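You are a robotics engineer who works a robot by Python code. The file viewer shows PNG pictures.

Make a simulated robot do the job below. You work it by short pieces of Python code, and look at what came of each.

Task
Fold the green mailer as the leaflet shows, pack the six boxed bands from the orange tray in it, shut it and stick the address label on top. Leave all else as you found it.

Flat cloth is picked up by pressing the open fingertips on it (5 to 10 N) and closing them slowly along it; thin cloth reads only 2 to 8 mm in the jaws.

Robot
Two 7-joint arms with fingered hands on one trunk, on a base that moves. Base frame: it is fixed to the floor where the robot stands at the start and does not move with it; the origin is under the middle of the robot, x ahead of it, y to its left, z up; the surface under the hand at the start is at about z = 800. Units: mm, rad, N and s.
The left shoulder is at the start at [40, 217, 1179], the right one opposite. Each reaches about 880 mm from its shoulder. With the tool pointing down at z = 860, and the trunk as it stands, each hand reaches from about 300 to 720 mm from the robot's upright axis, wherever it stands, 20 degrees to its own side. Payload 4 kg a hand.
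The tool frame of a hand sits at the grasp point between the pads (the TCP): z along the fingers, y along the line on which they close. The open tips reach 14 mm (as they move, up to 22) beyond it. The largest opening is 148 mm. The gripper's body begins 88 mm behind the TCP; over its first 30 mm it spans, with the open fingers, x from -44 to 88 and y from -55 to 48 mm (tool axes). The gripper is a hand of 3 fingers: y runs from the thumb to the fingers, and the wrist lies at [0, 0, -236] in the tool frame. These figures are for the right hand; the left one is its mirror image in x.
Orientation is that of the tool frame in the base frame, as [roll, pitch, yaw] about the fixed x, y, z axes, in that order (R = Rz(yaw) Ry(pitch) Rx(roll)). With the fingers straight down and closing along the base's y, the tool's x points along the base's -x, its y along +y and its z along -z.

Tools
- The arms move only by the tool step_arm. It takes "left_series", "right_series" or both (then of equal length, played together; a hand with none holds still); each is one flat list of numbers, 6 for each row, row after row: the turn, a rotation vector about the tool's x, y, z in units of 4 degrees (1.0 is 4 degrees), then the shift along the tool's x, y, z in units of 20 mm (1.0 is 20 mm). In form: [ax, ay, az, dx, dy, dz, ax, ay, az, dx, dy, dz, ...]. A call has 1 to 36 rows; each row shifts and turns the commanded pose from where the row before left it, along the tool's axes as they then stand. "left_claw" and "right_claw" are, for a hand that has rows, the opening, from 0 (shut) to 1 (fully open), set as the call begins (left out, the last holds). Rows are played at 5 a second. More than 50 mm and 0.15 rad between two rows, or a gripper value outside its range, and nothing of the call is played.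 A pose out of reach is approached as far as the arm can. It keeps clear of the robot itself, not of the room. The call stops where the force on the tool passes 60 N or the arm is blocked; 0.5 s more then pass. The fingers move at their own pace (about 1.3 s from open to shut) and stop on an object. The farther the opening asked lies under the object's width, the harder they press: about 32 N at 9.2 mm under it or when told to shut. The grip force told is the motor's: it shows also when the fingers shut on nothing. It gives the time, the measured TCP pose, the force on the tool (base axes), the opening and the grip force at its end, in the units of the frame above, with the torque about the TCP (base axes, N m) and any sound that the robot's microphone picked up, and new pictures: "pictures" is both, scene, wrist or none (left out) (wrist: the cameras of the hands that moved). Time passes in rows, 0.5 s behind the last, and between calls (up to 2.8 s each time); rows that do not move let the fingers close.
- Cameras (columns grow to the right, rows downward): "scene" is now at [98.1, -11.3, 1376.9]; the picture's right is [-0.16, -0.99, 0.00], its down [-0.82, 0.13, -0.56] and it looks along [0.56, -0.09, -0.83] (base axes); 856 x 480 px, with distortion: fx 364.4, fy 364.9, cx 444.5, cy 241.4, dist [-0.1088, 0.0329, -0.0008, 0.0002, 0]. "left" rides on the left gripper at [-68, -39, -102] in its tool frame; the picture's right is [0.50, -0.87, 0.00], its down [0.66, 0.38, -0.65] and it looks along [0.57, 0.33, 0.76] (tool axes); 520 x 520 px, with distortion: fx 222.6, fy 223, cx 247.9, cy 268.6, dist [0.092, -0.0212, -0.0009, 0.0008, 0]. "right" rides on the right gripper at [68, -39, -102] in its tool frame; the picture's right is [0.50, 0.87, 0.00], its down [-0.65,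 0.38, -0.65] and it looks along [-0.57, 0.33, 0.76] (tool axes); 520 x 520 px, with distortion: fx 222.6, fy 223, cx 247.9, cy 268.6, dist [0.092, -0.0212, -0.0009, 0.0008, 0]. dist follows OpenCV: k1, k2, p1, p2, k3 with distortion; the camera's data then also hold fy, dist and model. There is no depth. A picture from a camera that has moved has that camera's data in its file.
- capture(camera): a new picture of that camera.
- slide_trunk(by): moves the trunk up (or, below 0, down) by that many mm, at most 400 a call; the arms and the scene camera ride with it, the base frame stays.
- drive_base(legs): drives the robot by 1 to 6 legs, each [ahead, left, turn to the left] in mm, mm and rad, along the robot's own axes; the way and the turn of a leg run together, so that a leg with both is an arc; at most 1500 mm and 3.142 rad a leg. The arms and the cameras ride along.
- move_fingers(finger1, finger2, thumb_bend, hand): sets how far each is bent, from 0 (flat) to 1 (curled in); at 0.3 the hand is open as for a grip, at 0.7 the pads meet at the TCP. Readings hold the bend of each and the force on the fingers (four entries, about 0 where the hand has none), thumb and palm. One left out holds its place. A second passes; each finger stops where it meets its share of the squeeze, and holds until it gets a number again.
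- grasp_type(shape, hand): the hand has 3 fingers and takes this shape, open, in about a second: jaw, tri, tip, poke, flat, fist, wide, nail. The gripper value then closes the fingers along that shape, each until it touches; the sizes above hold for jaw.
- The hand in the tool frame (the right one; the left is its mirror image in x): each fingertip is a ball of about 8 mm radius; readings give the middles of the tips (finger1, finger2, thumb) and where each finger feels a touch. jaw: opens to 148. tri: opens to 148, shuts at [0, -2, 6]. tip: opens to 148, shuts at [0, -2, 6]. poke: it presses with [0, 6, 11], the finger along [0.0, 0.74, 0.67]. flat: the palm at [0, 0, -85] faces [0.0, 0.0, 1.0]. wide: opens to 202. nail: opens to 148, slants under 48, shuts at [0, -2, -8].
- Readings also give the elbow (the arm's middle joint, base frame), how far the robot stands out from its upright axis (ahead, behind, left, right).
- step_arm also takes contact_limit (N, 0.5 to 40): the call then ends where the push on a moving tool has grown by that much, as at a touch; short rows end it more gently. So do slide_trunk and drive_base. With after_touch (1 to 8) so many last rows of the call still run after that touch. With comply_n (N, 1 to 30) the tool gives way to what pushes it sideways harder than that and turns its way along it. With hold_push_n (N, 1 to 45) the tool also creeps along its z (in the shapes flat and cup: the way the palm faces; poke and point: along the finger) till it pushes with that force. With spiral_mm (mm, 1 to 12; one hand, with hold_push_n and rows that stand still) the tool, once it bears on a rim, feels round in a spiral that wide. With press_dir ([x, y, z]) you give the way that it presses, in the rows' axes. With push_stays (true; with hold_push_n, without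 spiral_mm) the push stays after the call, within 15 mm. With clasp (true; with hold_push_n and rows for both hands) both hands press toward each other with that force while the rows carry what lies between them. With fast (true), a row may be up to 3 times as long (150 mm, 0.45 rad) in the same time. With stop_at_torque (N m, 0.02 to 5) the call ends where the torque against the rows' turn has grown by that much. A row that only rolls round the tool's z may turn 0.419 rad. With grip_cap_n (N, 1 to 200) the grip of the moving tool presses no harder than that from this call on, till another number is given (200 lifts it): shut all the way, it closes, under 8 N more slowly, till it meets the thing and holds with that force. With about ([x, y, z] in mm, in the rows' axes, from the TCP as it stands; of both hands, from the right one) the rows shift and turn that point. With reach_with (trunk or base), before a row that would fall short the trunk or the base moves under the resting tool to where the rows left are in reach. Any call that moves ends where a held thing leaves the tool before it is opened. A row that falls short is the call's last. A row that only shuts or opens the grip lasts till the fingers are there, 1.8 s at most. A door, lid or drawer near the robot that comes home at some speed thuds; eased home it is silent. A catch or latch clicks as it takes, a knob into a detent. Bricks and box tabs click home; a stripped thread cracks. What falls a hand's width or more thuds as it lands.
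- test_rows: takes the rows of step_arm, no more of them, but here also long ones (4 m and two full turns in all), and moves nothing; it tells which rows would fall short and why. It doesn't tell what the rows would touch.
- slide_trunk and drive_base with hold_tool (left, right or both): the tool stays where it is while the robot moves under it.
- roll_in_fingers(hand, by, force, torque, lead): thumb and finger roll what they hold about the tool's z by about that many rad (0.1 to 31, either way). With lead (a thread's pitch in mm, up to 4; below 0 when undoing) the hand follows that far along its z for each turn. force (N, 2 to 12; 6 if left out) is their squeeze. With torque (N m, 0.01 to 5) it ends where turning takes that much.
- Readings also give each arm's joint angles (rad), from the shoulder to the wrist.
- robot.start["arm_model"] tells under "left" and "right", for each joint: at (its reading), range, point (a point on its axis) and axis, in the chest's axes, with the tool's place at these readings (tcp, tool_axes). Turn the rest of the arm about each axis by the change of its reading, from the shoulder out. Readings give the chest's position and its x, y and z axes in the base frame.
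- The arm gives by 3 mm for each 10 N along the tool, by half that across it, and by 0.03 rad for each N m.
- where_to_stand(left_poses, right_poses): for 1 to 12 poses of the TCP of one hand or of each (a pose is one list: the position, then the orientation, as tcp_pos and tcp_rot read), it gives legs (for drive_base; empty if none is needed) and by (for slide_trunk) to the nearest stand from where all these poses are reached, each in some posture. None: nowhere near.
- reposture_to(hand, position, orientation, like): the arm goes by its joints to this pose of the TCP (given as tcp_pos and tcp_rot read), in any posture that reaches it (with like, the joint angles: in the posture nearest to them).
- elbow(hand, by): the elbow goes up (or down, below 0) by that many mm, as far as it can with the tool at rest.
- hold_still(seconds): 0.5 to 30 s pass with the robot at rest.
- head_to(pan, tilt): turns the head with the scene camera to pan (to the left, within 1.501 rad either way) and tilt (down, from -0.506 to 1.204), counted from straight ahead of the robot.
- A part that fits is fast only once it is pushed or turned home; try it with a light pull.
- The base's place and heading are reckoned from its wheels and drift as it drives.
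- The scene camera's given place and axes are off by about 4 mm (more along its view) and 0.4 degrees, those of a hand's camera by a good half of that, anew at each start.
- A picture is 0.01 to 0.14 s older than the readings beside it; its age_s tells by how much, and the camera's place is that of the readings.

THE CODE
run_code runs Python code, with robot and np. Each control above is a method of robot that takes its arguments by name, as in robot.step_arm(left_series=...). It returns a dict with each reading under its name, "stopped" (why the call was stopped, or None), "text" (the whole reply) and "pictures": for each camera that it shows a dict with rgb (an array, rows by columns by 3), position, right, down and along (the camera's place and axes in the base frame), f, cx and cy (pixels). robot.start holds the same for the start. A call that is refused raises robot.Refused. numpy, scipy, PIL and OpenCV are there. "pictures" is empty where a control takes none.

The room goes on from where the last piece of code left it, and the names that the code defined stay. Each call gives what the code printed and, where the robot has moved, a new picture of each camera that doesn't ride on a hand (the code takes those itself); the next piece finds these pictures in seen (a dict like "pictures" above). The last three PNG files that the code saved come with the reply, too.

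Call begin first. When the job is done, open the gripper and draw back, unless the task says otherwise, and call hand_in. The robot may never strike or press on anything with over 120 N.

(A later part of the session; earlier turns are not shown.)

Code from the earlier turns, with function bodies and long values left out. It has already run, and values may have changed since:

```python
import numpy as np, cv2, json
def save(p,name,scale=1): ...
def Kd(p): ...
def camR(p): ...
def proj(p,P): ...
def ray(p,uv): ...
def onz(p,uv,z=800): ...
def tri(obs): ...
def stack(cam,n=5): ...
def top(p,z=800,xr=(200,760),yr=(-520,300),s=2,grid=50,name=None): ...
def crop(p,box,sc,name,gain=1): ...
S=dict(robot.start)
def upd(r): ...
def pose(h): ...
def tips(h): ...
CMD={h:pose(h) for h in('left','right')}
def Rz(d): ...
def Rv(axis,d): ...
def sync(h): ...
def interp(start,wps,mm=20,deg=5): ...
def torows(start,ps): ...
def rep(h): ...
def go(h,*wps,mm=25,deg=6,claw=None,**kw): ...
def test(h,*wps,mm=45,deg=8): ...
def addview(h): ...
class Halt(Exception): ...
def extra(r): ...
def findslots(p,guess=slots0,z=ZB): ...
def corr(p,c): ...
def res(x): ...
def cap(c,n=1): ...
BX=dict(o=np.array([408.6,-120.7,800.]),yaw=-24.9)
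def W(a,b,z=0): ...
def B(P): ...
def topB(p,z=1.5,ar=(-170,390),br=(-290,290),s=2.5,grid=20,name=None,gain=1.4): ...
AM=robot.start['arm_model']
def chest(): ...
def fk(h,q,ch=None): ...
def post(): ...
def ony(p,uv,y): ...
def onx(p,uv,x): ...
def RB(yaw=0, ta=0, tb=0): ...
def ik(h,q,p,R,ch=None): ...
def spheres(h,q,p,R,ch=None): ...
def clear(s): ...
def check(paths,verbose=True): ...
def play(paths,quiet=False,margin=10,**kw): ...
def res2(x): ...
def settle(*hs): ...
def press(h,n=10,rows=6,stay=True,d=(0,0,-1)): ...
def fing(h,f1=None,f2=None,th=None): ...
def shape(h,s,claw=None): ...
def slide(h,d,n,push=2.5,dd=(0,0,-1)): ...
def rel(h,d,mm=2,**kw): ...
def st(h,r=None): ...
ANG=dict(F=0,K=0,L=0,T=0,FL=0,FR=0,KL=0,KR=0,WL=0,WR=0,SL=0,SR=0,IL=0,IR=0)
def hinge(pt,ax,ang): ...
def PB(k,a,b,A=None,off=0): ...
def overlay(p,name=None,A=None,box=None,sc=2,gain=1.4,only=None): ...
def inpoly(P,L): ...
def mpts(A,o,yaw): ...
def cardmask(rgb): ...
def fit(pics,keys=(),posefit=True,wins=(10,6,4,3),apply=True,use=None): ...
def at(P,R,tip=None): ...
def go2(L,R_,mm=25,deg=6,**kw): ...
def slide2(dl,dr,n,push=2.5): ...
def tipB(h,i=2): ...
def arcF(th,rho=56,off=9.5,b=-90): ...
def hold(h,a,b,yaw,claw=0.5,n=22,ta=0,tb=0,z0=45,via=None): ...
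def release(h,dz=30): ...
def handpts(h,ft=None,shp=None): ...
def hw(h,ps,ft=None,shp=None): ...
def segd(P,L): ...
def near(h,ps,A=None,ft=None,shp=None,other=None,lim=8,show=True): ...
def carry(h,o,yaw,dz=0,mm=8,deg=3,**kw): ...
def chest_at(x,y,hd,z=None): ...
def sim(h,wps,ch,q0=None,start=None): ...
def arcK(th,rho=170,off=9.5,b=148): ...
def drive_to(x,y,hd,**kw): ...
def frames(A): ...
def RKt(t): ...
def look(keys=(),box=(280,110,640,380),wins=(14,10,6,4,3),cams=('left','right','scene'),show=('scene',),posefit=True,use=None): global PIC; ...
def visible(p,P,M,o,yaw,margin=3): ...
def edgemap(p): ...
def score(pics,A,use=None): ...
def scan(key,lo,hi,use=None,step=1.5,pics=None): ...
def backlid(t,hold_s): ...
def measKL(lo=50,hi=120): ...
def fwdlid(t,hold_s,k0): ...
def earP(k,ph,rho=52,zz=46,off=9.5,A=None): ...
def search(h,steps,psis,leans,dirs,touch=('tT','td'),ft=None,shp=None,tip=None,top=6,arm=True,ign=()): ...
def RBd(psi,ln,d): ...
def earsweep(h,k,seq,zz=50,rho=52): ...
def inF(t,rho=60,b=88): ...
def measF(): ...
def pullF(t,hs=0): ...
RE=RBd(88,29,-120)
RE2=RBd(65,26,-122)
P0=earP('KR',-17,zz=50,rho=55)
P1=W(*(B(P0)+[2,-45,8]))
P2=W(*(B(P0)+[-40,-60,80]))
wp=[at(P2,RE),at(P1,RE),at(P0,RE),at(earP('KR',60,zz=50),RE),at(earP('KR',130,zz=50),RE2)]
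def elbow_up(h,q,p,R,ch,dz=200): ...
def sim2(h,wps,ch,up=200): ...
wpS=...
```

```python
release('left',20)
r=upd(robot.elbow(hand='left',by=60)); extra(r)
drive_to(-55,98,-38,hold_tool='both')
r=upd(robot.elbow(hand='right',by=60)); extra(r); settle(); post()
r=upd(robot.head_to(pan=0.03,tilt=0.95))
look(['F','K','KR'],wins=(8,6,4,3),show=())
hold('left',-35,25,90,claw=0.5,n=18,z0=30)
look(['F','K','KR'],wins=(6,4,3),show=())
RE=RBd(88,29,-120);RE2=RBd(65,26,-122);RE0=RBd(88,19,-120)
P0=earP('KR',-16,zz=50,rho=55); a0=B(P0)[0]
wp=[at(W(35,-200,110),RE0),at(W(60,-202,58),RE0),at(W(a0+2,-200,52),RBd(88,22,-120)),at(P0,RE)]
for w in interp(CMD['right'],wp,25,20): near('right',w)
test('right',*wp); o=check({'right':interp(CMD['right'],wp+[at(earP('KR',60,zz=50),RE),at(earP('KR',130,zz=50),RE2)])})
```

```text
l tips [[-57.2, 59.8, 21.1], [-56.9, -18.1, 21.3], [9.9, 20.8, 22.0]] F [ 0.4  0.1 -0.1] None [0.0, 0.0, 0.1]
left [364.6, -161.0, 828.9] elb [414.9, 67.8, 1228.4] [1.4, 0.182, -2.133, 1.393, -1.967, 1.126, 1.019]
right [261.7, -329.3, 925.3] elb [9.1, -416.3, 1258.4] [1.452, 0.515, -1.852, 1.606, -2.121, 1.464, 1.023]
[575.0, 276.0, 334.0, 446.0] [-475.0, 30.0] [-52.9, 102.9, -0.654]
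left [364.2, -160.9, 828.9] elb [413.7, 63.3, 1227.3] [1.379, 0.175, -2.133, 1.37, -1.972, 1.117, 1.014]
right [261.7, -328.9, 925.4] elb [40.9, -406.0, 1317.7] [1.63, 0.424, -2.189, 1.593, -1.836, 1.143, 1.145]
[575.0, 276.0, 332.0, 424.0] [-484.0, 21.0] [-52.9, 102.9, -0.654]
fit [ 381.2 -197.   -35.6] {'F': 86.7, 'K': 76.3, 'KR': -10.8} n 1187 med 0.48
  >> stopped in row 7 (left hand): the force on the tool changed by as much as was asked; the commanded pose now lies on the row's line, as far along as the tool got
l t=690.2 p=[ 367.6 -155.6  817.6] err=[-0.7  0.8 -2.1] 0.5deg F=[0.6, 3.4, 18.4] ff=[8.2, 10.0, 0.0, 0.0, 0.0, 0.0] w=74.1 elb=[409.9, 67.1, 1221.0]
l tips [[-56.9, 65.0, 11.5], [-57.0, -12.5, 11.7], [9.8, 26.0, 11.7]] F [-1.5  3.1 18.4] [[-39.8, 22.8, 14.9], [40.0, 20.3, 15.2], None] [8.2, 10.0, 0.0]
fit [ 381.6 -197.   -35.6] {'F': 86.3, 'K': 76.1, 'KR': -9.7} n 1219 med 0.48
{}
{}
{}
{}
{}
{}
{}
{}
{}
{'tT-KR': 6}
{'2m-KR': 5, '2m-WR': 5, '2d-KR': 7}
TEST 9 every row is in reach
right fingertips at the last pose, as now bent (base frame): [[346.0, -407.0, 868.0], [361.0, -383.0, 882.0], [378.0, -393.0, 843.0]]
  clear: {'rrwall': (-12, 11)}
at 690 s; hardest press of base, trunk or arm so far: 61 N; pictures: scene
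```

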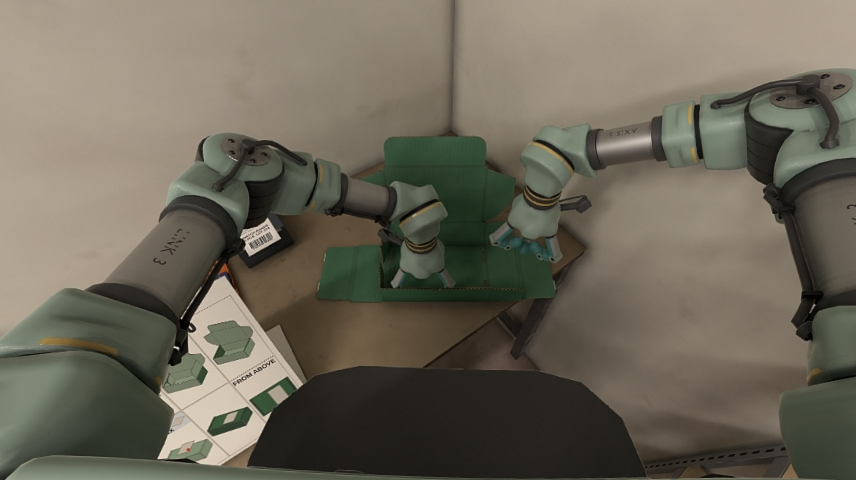

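```python
_near=near
def near(h,ps,A=None,ft=None,shp=None,other=None,lim=8,show=True):
    res=_near(h,ps,A,ft,shp,other,lim,False); s,l=hw(h,ps,ft,shp); d=s[:,1]+540-s[:,3]-18
    if d.min()<lim: res[l[d.argmin()]+'-rwall']=round(float(d.min()))
    if show: print(dict(sorted(res.items(),key=lambda kv:kv[1])))
    return res
steps=[(W(a0+2,-198,52),{},[])]+[(earP('KR',p,zz=50,rho=55,A={'K':k}),{'KR':p,'K':k},['KR']) for p,k in((-12,76),(20,88),(50,88))]
search('right',steps,range(40,121,10),[20,25,30,35,40],[-110,-125,-140,-155],top=8)
```

```text
6 psi 90 lean 30 dir -155 tp-WR {'rwall': 18}
3 psi 90 lean 25 dir -155 tp-WR {'rwall': 16}
3 psi 80 lean 30 dir -155 2m-KR {'rwall': 20}
1 psi 80 lean 25 dir -155 2m-KR {'rwall': 18}
0 psi 80 lean 20 dir -155 2m-KR {'rwall': 16}
0 psi 70 lean 30 dir -155 2m-KR {'rwall': 24}
0 psi 100 lean 30 dir -155 tp-WR {'rwall': 18}
0 psi 60 lean 40 dir -140 2m-WR {'rwall': 17}
at 690 s; hardest press of base, trunk or arm so far: 61 N; pictures: none, as the robot has not moved
```

```python
RE=RBd(88,30,-153); RE2=RBd(62,25,-125)
wp=[at(W(40,-200,115),RBd(88,20,-153)),at(W(70,-200,60),RE),at(W(a0+1,-197,52),RE),at(P0,RE)]
seq=[(p,{'K':k},R) for p,k,R in((0,82,RE),(15,86,RE),(30,88,RE),(45,89,RE),(60,88,RBd(84,29,-147)),(75,88,RBd(80,28,-141)),(90,88,RBd(75,27,-135)),(104,87,RBd(68,26,-130)),(118,86,RE2),(133,85,RE2))]
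for w in interp(CMD['right'],wp,30,20): near('right',w)
for p,A,R in seq: print(p,end=' '); near('right',at(earP('KR',p,zz=50,A=A),R),{**A,'KR':p})
allw=wp+[at(earP('KR',p,zz=50,A=A),R) for p,A,R in seq]
test('right',*allw); o=check({'right':interp(CMD['right'],allw)})
```

```text
{}
{}
{}
{}
{}
{}
{}
{'cam-rwall': 6}
{'tT-KR': 6, '2m-KR': 6, 'td-KR': 7, '2d-KR': 8}
{'2m-KR': 2, '2d-KR': 3, 'tp-WR': 7, '2T-KR': 8}
0 {'tT-KR': 3, 'td-KR': 4}
15 {'tT-KR': 3, 'td-KR': 5}
30 {'tT-KR': 3, 'td-KR': 5}
45 {'tT-KR': 2, 'td-KR': 4}
60 {'tT-KR': 2, 'td-KR': 4}
75 {'tT-KR': 1, 'td-KR': 4}
90 {'tT-KR': 1, 'td-KR': 3}
104 {'tT-KR': 0, 'td-KR': 2, 'tm-KR': 8}
118 {'tT-KR': 0, 'td-KR': 1, 'tm-KR': 6}
133 {'tT-KR': -1, 'td-KR': 0, 'tm-KR': 1}
TEST 18 every row is in reach
right fingertips at the last pose, as now bent (base frame): [[330.0, -290.0, 881.0], [355.0, -276.0, 895.0], [362.0, -286.0, 854.0]]
  clear: {'rrwall': (17, 12)}
at 690 s; hardest press of base, trunk or arm so far: 61 N; pictures: scene
```

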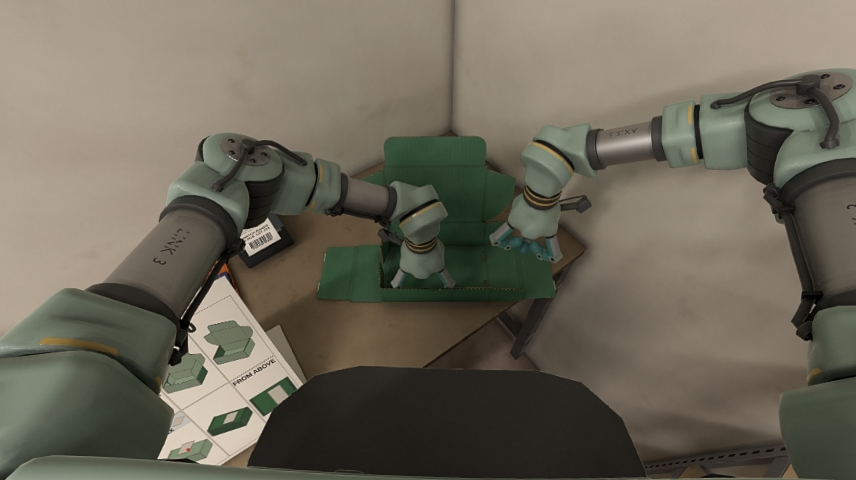

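```python
go('right',*wp[:2],mm=15); go('right',*wp[2:],mm=7,contact_limit=6)
earsweep('right','KR',seq)
earsweep('right','KR',[(p,{'K':k},RE2) for p,k in((105,85),(80,84),(65,83))])
rel('right',(-25,-15,45),mm=10)
look(None,show=()); scan('K',65,100,['L','T','WR','K'],step=1.0,pics=[PIC['scene']]); scan('KR',55,120)
fit(list(PIC.values()),['K','KR','F'],wins=(5,4,3)); overlay(PIC['right'],'a.png',sc=1.8); overlay(PIC['scene'],'c.png',box=(290,190,580,330),sc=5)
```

```text
clear: {'rrwall': (38, 9)}
r t=692.8 p=[ 321.1 -400.2  865.4] err=[-0.1  1.3 -0.2] 0.4deg F=[-1.0, 0.8, -0.5] ff=[0.0, 0.0, 0.0, 0.1, 0.0, 0.0] w=0.0 elb=[-19.3, -424.4, 1239.7]
  clear: {'rrwall': (17, 5)}
r t=696.2 p=[ 373.3 -393.5  849.8] err=[-1.3  0.4  0.5] 0.1deg F=[-0.1, 0.7, -0.5] ff=[0.1, 0.1, 0.0, 0.0, 0.1, 0.0] w=0.0 elb=[32.3, -396.0, 1222.3]
0 [0.0, 0.0, 0.5] 15 [0.1, 0.0, 0.7] 30 [0.0, 0.0, 1.3] 45 [0.1, 0.0, 1.1] 60 [0.1, 0.0, 1.1] 75 [0.1, 0.0, 1.1] 90 [0.0, 0.0, 1.0] 104 [0.0, 0.0, 0.7] 118 [0.1, 0.0, 0.9] 133 [0.0, 0.0, 0.9] 
105 [0.0, 0.0, 0.2] 80 [0.1, 0.1, 0.1] 65 [0.0, 0.0, 0.0] 
r tips [[-10.3, -180.1, 127.1], [1.9, -154.0, 141.4], [13.9, -157.9, 101.2]] F [ 0.1  0.4 -0.5] None [0.0, 0.0, 0.1]
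scan K 74.0 peak 24.3 median 16.2
scan KR 83.5 peak 11.1 median 8.7
fit [ 380.9 -197.5  -35.6] {'K': 75.6, 'KR': 85.7, 'F': 85.0} n 1362 med 0.51
at 713 s; hardest press of base, trunk or arm so far: 61 N; pictures: scene, a.png, c.png
```

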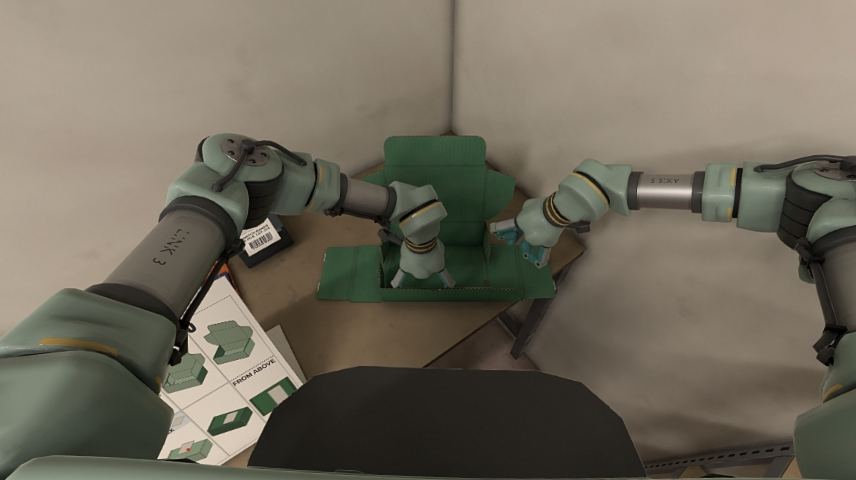

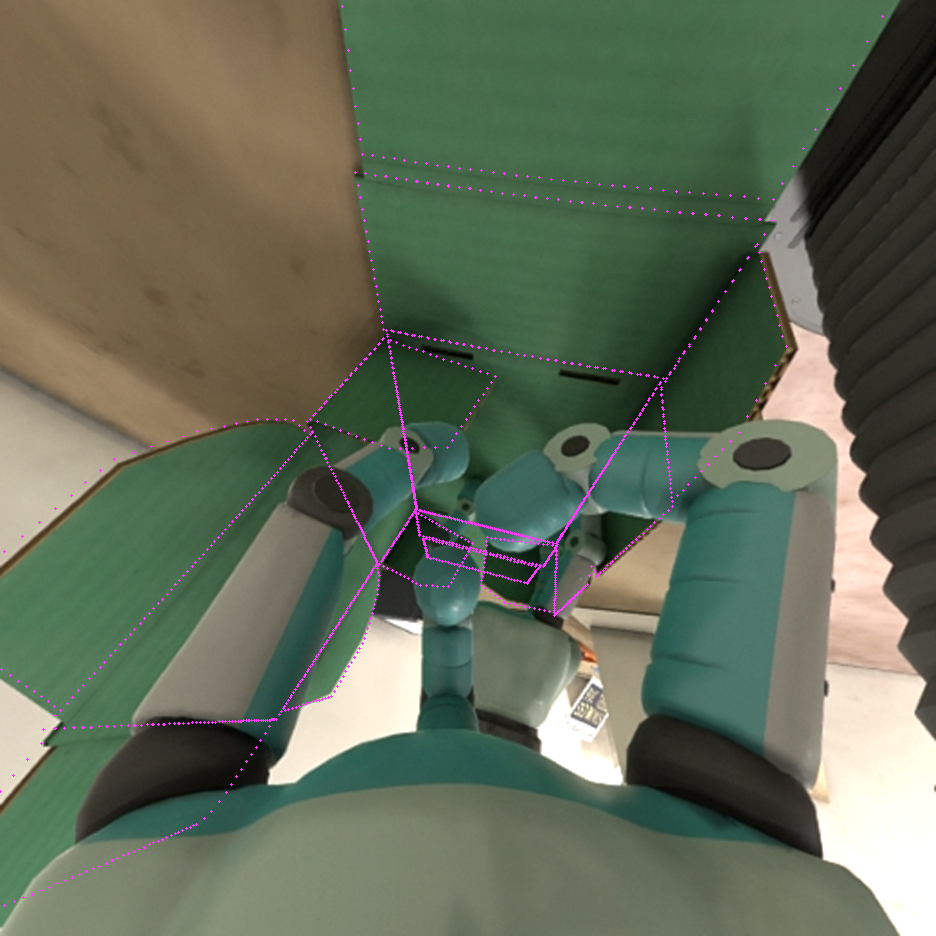

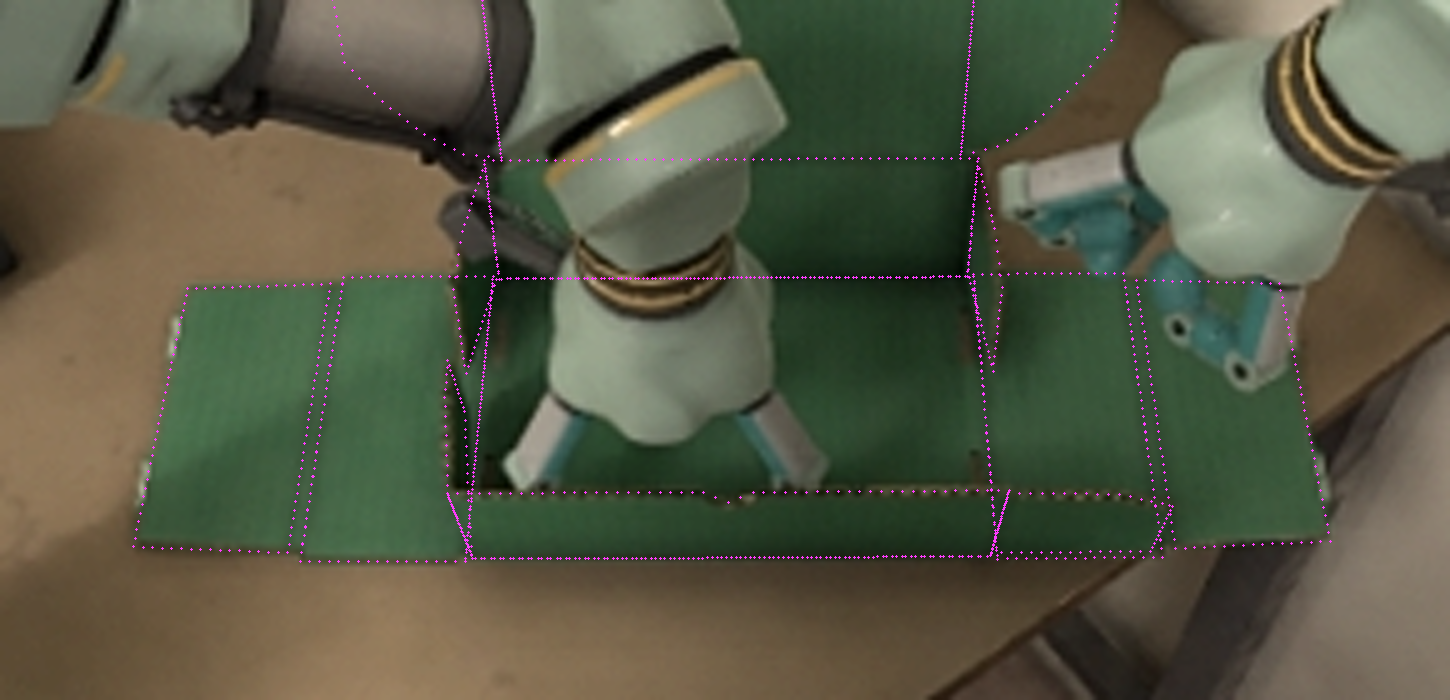

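```python
RE=RBd(20,10,-45)
P0=earP('FR',-8,rho=50,zz=54)
wp=[at(W(-30,-180,110),RBd(40,15,-90)),at(W(-95,-170,105),RE),at(P0,RE)]
for w in interp(CMD['right'],wp,35,20): near('right',w)
go('right',*wp,mm=15,deg=6)
earsweep('right','FR',[(p,{'F':87},RE) for p in(10,25,40,55,70,85,100,115,136)],zz=54,rho=50)
earsweep('right','FR',[(p,{'F':87},RE) for p in(105,80,65)],zz=54,rho=50)
rel('right',(0,-10,45),mm=10)
look(None,show=()); scan('FR',65,120)
fit(list(PIC.values()),['K','KR','F','FR'],wins=(5,4,3)); overlay(PIC['right'],'a.png',sc=1.8); overlay(PIC['scene'],'c.png',box=(290,190,580,330),sc=5)
```

```text
{}
{}
{}
{}
{}
{'tm-FR': 1, 'td-FR': 1, 'tT-FR': 6, '2m-FR': 8}
r t=716.6 p=[ 206.8 -275.2  858.9] err=[-2.4  0.6  0.8] 0.1deg F=[-0.3, 0.6, -1.0] ff=[0.0, 0.0, 0.0, 0.0, 0.1, 0.0] w=0.0 elb=[-0.7, -416.1, 1241.0]
10 [0.0, 0.1, 0.7] 25 [0.0, 0.0, 1.0] 40 [0.0, 0.0, 1.2] 55 [0.0, 0.0, 1.2] 70 [0.1, 0.0, 1.0] 85 [0.0, 0.0, 0.8] 100 [0.0, 0.1, 0.8] 115 [0.1, 0.0, 0.9] 136 [0.0, 0.0, 1.2] 
105 [0.0, 0.1, 0.3] 80 [0.0, 0.0, 0.0] 65 [0.0, 0.0, 0.0] 
r tips [[-51.2, -155.6, 141.0], [-21.3, -143.6, 139.8], [-37.9, -154.0, 101.9]] F [-0.   0.6 -0.1] None [0.1, 0.1, 0.0]
scan FR 89.0 peak 12.1 median 9.3
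fit [ 381.1 -198.6  -35.3] {'K': 75.6, 'KR': 89.5, 'F': 84.1, 'FR': 88.1} n 1250 med 0.52
at 731 s; hardest press of base, trunk or arm so far: 61 N; pictures: scene, a.png, c.png
```

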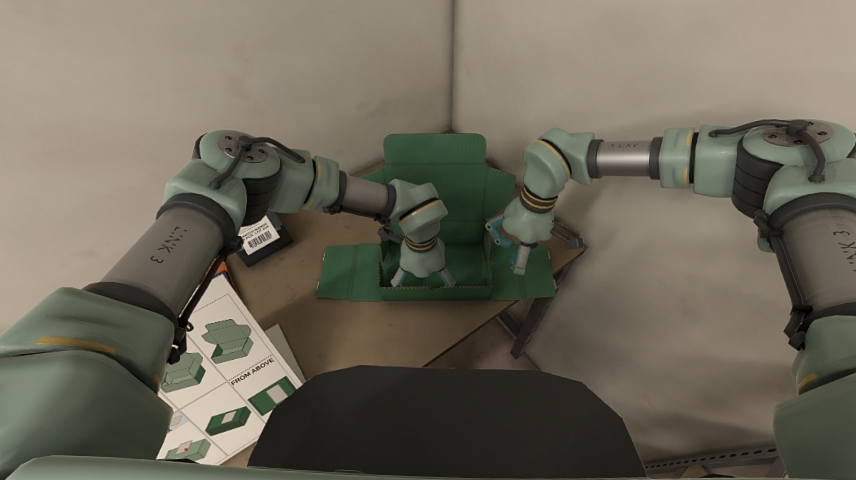

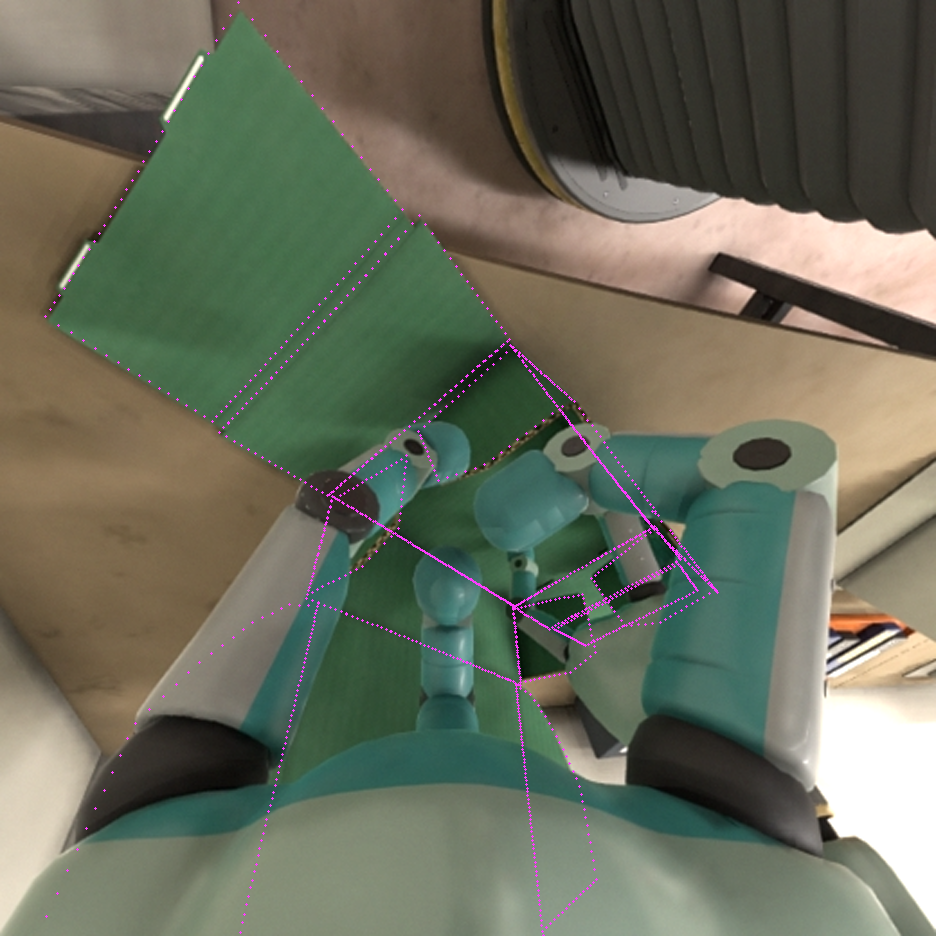

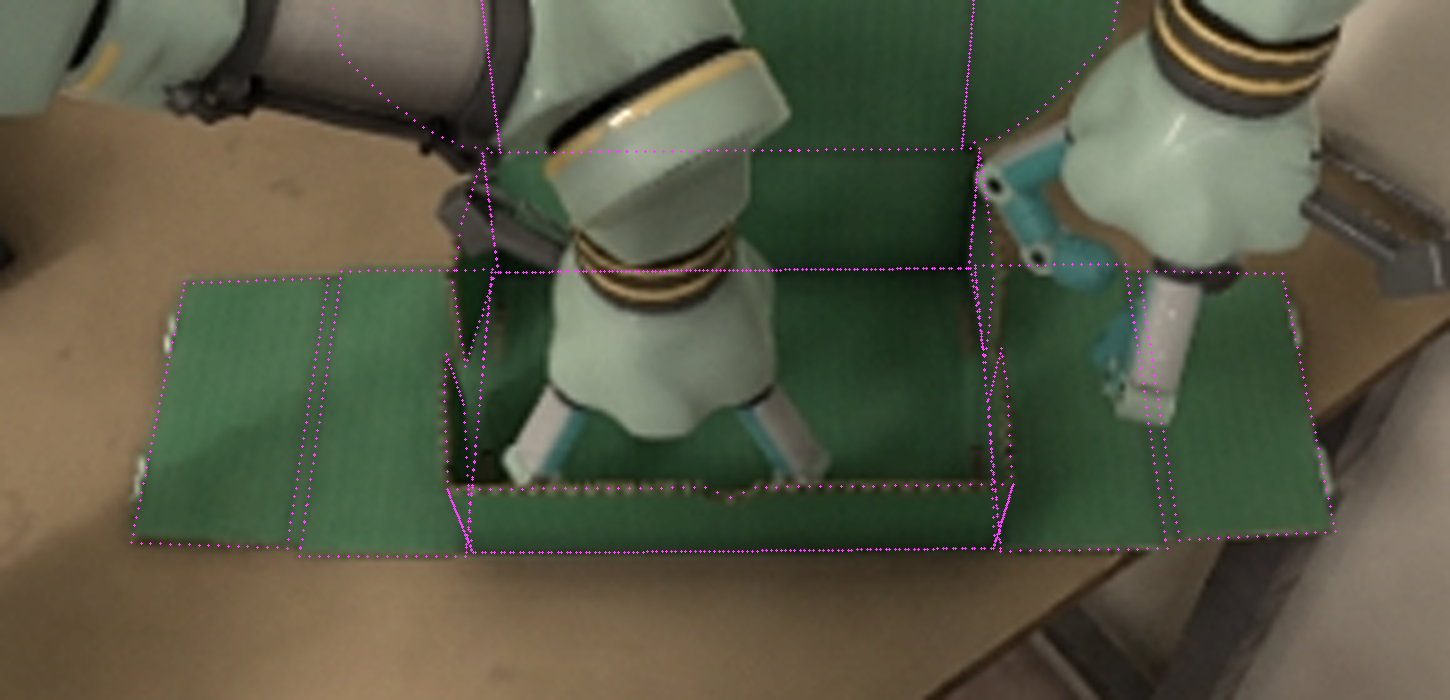

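```python
release('left',20)
go('left',(W(-8,48,40),RB(120)),claw=0.42,mm=8)
hold('left',-8,48,120,claw=0.42,n=22,z0=30)
look(['F','K'],wins=(6,4,3),show=())
def sideP(s,a,S_,I_,rho,off=9.5):
    n='L' if s>0 else 'R'; return W(*PB('I'+n,a,s*(194+rho),{'S'+n:S_,'I'+n:I_},-off))
RS=RB(0,0,-10)
seq=[(0,0,-50,58),(8,6,-50,58),(20,14,-46,58),(35,20,-40,58),(50,22,-30,58),(65,24,-20,58),(80,25,-10,58),(90,30,-8,57),(90,45,-8,56),(90,60,-8,55),(90,75,-8,55),(90,90,-8,55),(90,105,-8,54)]
for S_,I_,a,rho in seq: print(S_,I_,B(sideP(-1,a,S_,I_,rho)).round(0),end=' '); near('right',at(sideP(-1,a,S_,I_,rho),RS),{'SR':S_,'IR':I_})
wp=[at(W(-52,-290,60),RS),at(W(-52,-284,-14),RS),at(W(-52,-266,-14),RS)]
allw=wp+[at(sideP(-1,a,S_,I_,rho),RS) for S_,I_,a,rho in seq]
test('right',*allw); o=check({'right':interp(CMD['right'],allw)})
```

```text
l tips [[-59.5, 66.5, 24.3], [-58.9, -11.4, 24.5], [8.5, 27.6, 24.6]] F [-0.2 -0.4 -0.4] None [0.1, 0.0, 0.1]
l t=734.5 p=[ 402.3 -154.3  840.1] err=[-0.   0.5  0.1] 0.2deg F=[0.0, 0.5, 0.2] ff=[0.1, 0.1, 0.0, 0.0, 0.0, 0.1] w=61.3 elb=[423.8, 82.2, 1227.6]
  >> stopped in row 7 (left hand): the force on the tool changed by as much as was asked; the commanded pose now lies on the row's line, as far along as the tool got
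l t=739.7 p=[ 403.3 -157.2  817.8] err=[ 0.9 -0.7  0.1] 0.2deg F=[-1.3, 4.8, 23.7] ff=[9.4, 9.0, 0.1, 0.0, 5.4, 0.0] w=60.8 elb=[416.5, 79.7, 1207.5]
l tips [[-40.4, 65.9, 12.0], [-7.1, 8.3, 11.8], [27.7, 66.5, 11.7]] F [-3.8  3.2 23.7] [[-34.8, 18.3, 14.7], [35.1, 17.5, 15.0], [0.9, -42.1, 15.2]] [9.4, 9.0, 5.4]
fit [ 380.6 -198.8  -35.3] {'F': 85.0, 'K': 75.6} n 1425 med 0.5
0 0 [ -50. -252.   -8.] {'td-IR': -5, 'tm-IR': -1, 'tT-IR': 1}
8 6 [ -50. -252.   17.] {'td-IR': -2, 'tm-IR': 1, 'tT-IR': 1}
20 14 [ -46. -242.   53.] {'tT-IR': 2, 'td-IR': 2, 'tm-IR': 6}
35 20 [ -40. -220.   89.] {'tT-IR': 3, 'td-IR': 5, '1m-IR': 7, '2m-IR': 8}
50 22 [ -30. -192.  114.] {'tT-IR': 3, 'td-IR': 6, '1m-IR': 6, '2m-IR': 7, '1d-IR': 8}
65 24 [ -20. -158.  130.] {'tT-IR': 3, 'td-IR': 7, '1m-IR': 7}
80 25 [ -10. -122.  137.] {'tT-IR': 2, 'td-IR': 7}
90 30 [ -8. -94. 133.] {'tT-IR': 2, 'td-IR': 7}
90 45 [ -8. -80. 125.] {'tT-IR': 1, 'td-IR': 6}
90 60 [ -8. -70. 114.] {'tT-IR': 1, 'td-IR': 5}
90 75 [ -8. -61. 102.] {'tT-IR': 0, 'td-IR': 4}
90 90 [ -8. -56.  87.] {'tT-IR': -1, 'td-IR': 2}
90 105 [ -8. -56.  72.] {'tT-IR': -1, 'td-IR': 0, 'tm-IR': 4}
TEST 20 every row is in reach
right fingertips at the last pose, as now bent (base frame): [[327.0, -229.0, 912.0], [354.0, -246.0, 913.0], [339.0, -240.0, 873.0]]
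  clear: {'rrwall': (22, 7), 'arms': (18, 32)}
at 740 s; hardest press of base, trunk or arm so far: 61 N; pictures: scene
```

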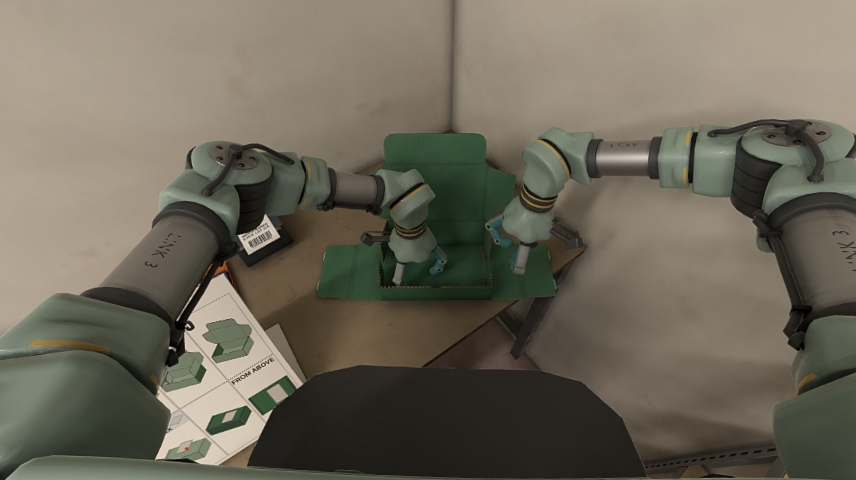

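```python
go('right',at(W(-50,-220,100),RS),wp[0],mm=15); settle('right')
go('right',wp[1],wp[2],mm=7,contact_limit=6)
def sidesweep(h,s,seq,R,lim=9):
    for S_,I_,a,rho in seq:
        r=go(h,at(sideP(s,a,S_,I_,rho),R),mm=7,quiet=True); print((S_,I_),r[h+'_finger forces'][:2]+r[h+'_finger forces'][4:5],end=' ')
        if np.linalg.norm(S[h+'_ft_force'])>lim: print(); raise Halt('force')
    print()
sidesweep('right',-1,seq[:4],RS)
ANG.update(SR=35,IR=20); look(['SR','IR'],show=('right','scene'),box=(290,150,620,350))
```

```text
clear: {'rrwall': (22, 10)}
r t=742.5 p=[ 167.1 -405.9  865.3] err=[-1.6  2.3  0.6] 0.4deg F=[-0.1, 0.5, 0.1] ff=[0.1, 0.0, 0.1, 0.0, 0.0, 0.0] w=0.0 elb=[-96.7, -449.5, 1244.6]
  clear: {'rrwall': (24, 0)}
r t=747.4 p=[ 182.2 -389.   790.9] err=[-0.4 -0.4  0.2] 0.6deg F=[0.4, -0.1, -0.5] ff=[0.0, 0.0, 0.1, 0.0, 0.0, 0.1] w=0.0 elb=[-63.2, -426.4, 1196.9]
(0, 0) [0.0, 0.0, 0.3] (8, 6) [0.0, 0.0, 0.5] (20, 14) [0.0, 0.1, 1.0] (35, 20) [0.1, 0.0, 1.0] 
fit [ 380.5 -198.6  -35.8] {'SR': 32.2, 'IR': 23.2} n 1388 med 0.5
at 754 s; hardest press of base, trunk or arm so far: 61 N; pictures: scene, right_o.png, scene_o.png
```

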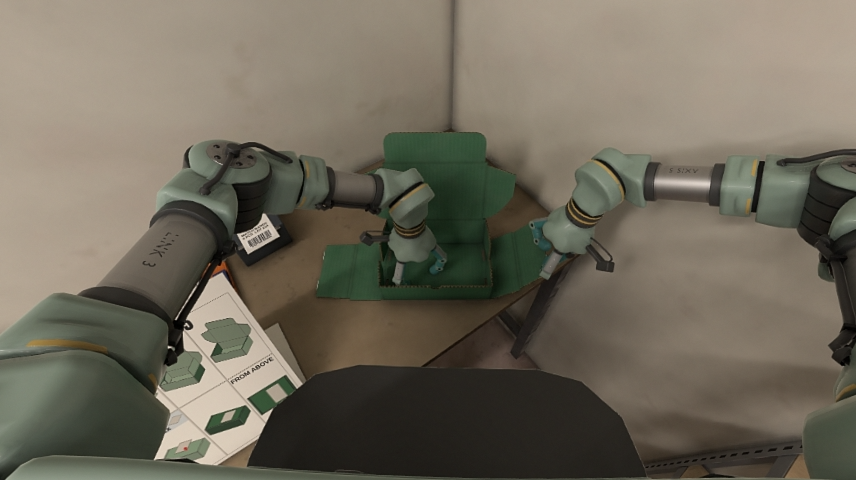

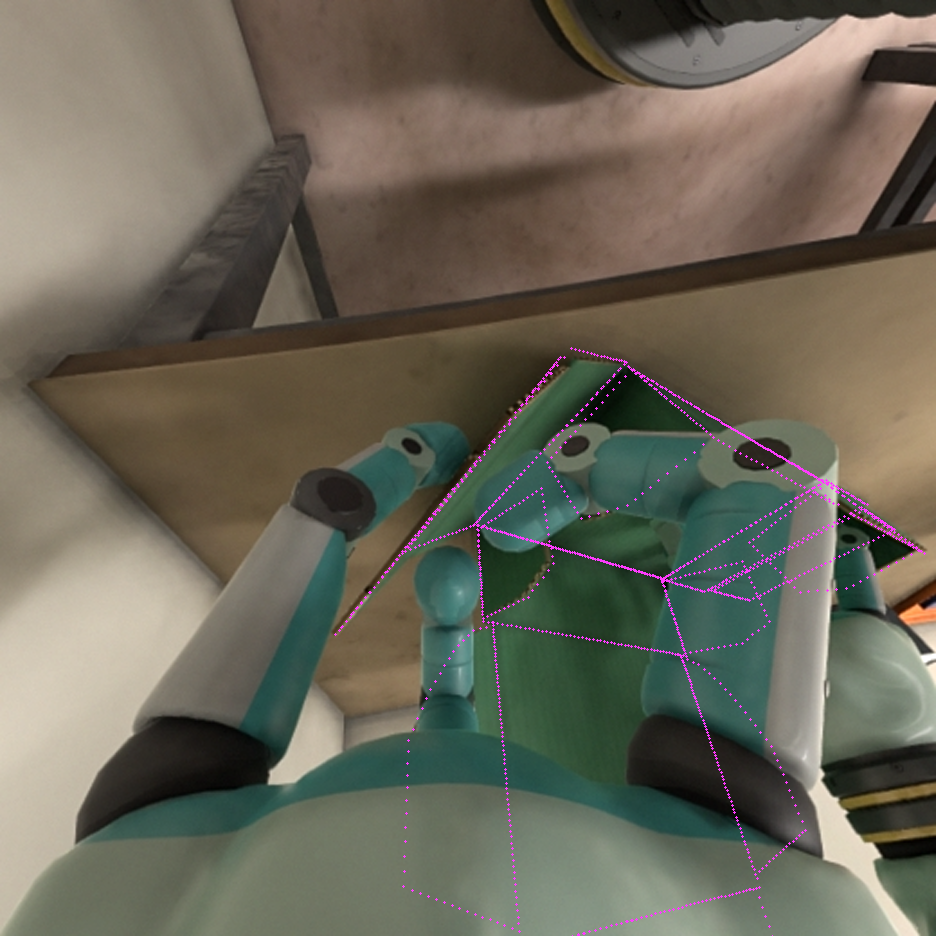

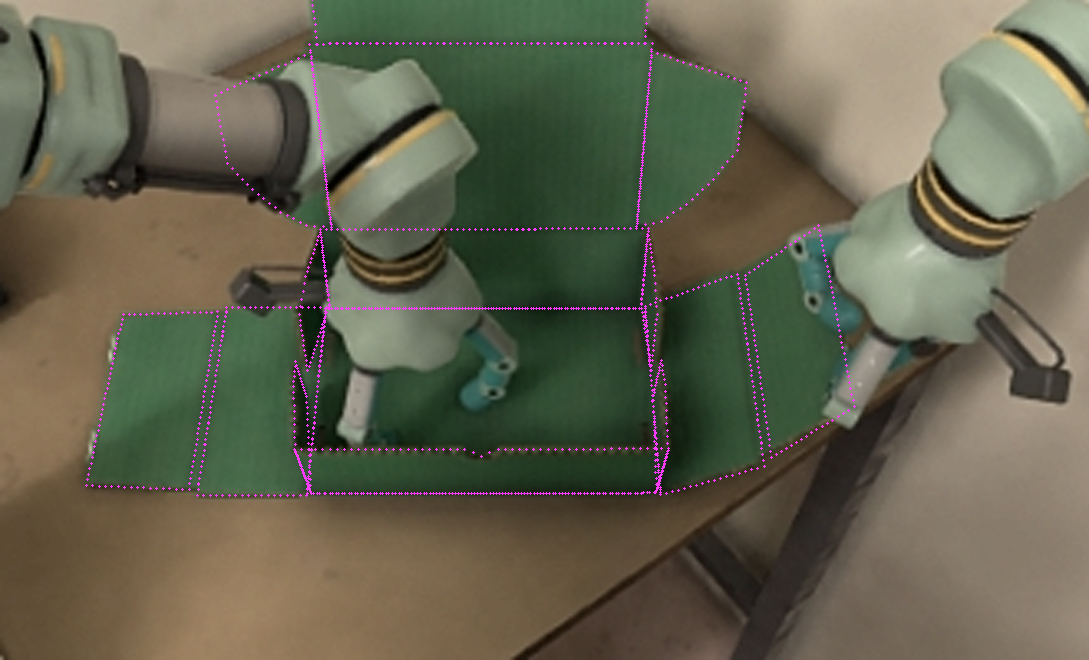

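```python
sidesweep('right',-1,seq[4:9],RS)
ANG.update(SR=90,IR=45,KR=90,FR=90); look(['SR','IR','K','F'],show=('left','scene'),box=(290,150,620,350))
```

```text
(50, 22) [0.0, 0.0, 0.9] (65, 24) [0.0, 0.0, 0.9] (80, 25) [0.0, 0.1, 0.8] (90, 30) [0.0, 0.0, 1.6] (90, 45) [0.0, 0.0, 2.4] 
fit [ 378.1 -197.   -35.4] {'SR': 90.5, 'IR': 47.7, 'K': 74.3, 'F': 89.0} n 1402 med 0.54
at 762 s; hardest press of base, trunk or arm so far: 61 N; pictures: scene, left_o.png, scene_o.png
```

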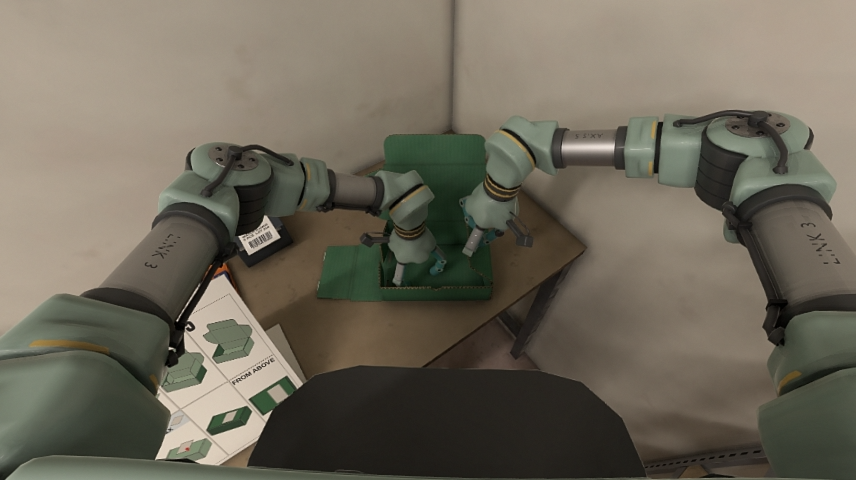

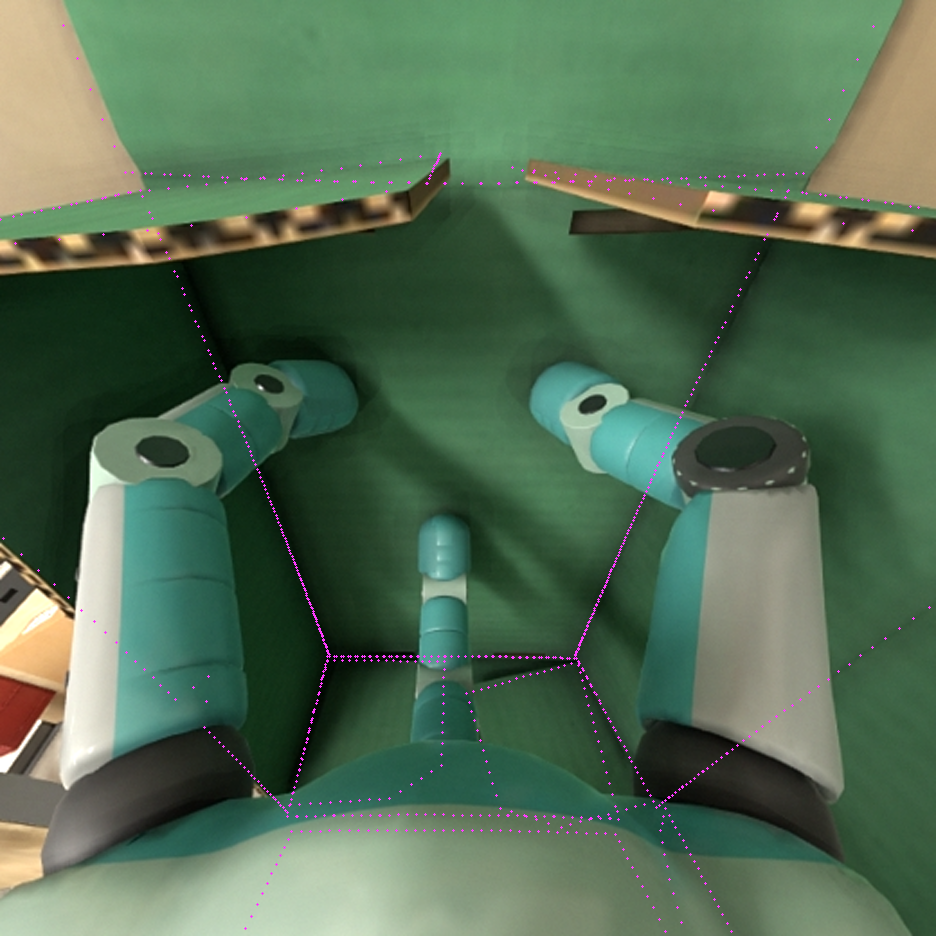

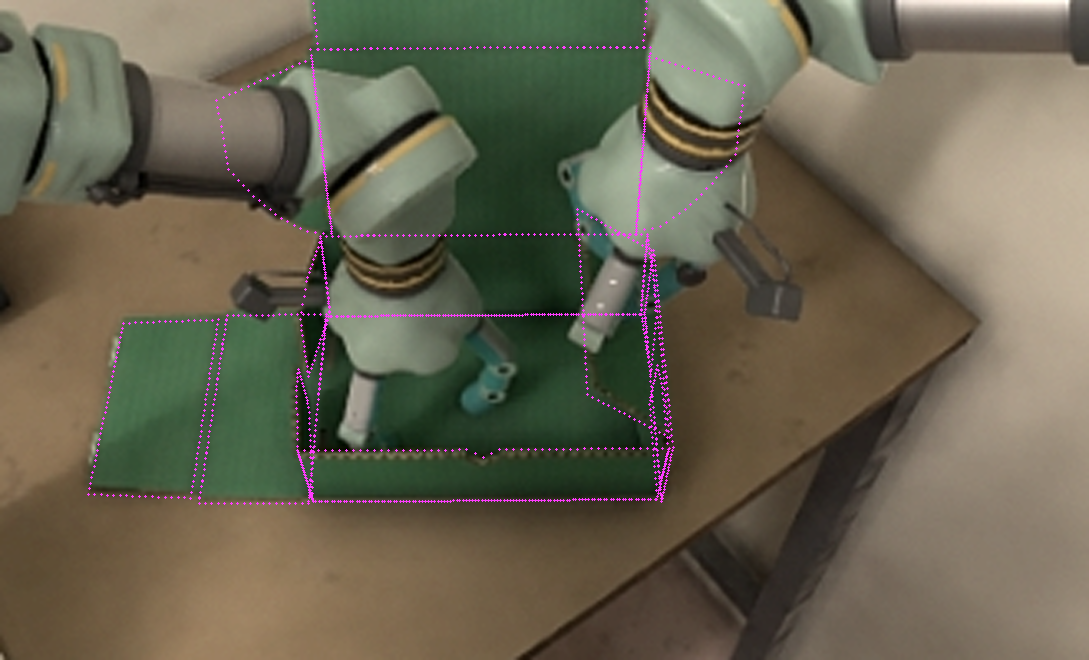

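```python
BX['o']=np.array([380.,-198,800])
sidesweep('right',-1,[(90,60,-5,55),(90,75,-3,55),(90,88,0,55),(90,100,0,54),(90,112,0,54)],RS)
ANG.update(SR=90,IR=110,K=80); look(None,show=()); scan('K',68,96,['L','T','WR','K'],step=1.0,pics=[PIC['scene']]); look(['SR','IR','K','F'],wins=(8,5,4,3),show=('right','scene'),box=(290,150,620,350))
```

```text
(90, 60) [0.0, 0.0, 2.0] (90, 75) [0.0, 0.0, 2.4] (90, 88) [0.0, 0.1, 2.8] (90, 100) [0.0, 0.0, 3.5] (90, 112) [0.1, 0.0, 6.1] 
scan K 74.0 peak 16.6 median 12.3
fit [ 380.  -199.4  -35.6] {'SR': 90.6, 'IR': 107.9, 'K': 76.2, 'F': 87.3} n 1320 med 0.52
at 767 s; hardest press of base, trunk or arm so far: 61 N; pictures: scene, right_o.png, scene_o.png
```

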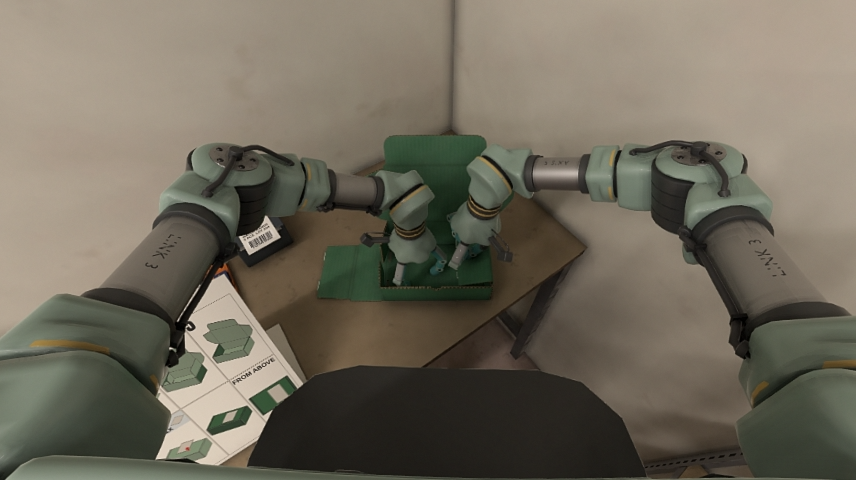

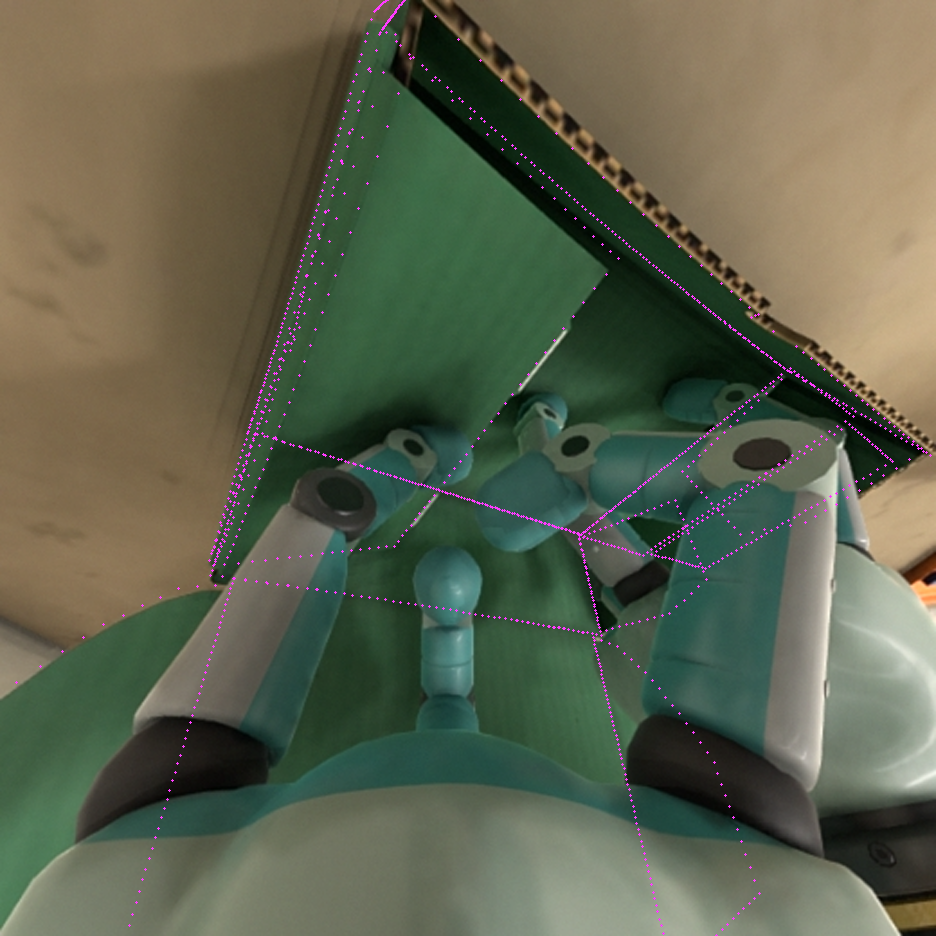

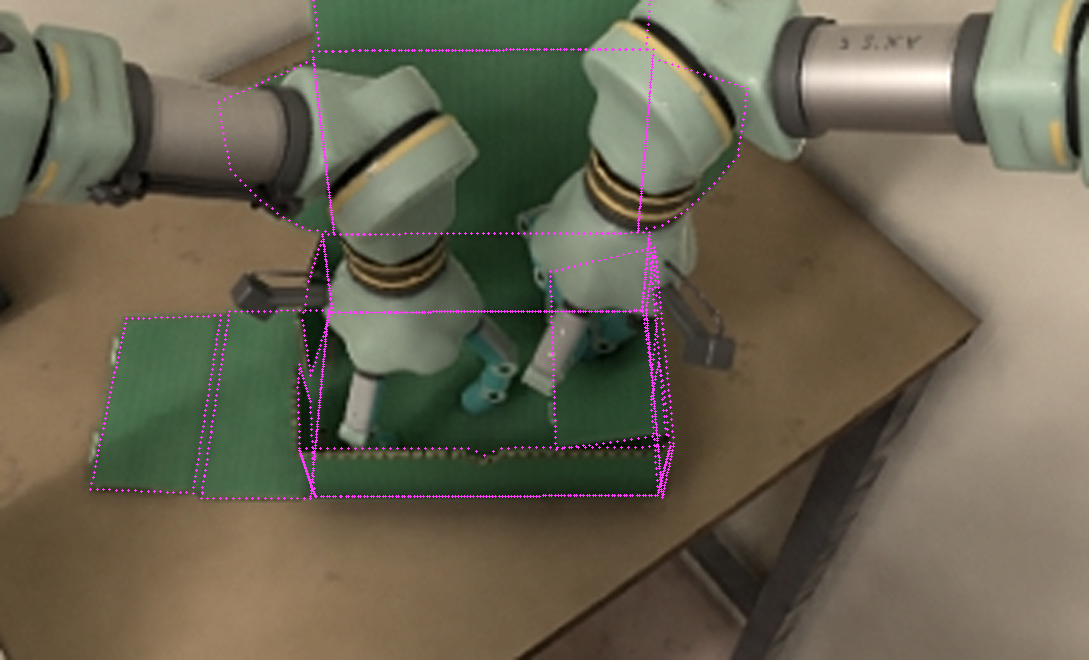

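```python
import inspect
look(None,show=('scene','left','right'))
print(S['right_ft_force'],S['left_ft_force'])
```

```text
[-0.8, 0.4, 6.9] [-1.2, 3.1, 22.0]
at 767 s; hardest press of base, trunk or arm so far: 61 N; pictures: scene_o.png, left_o.png, right_o.png
```

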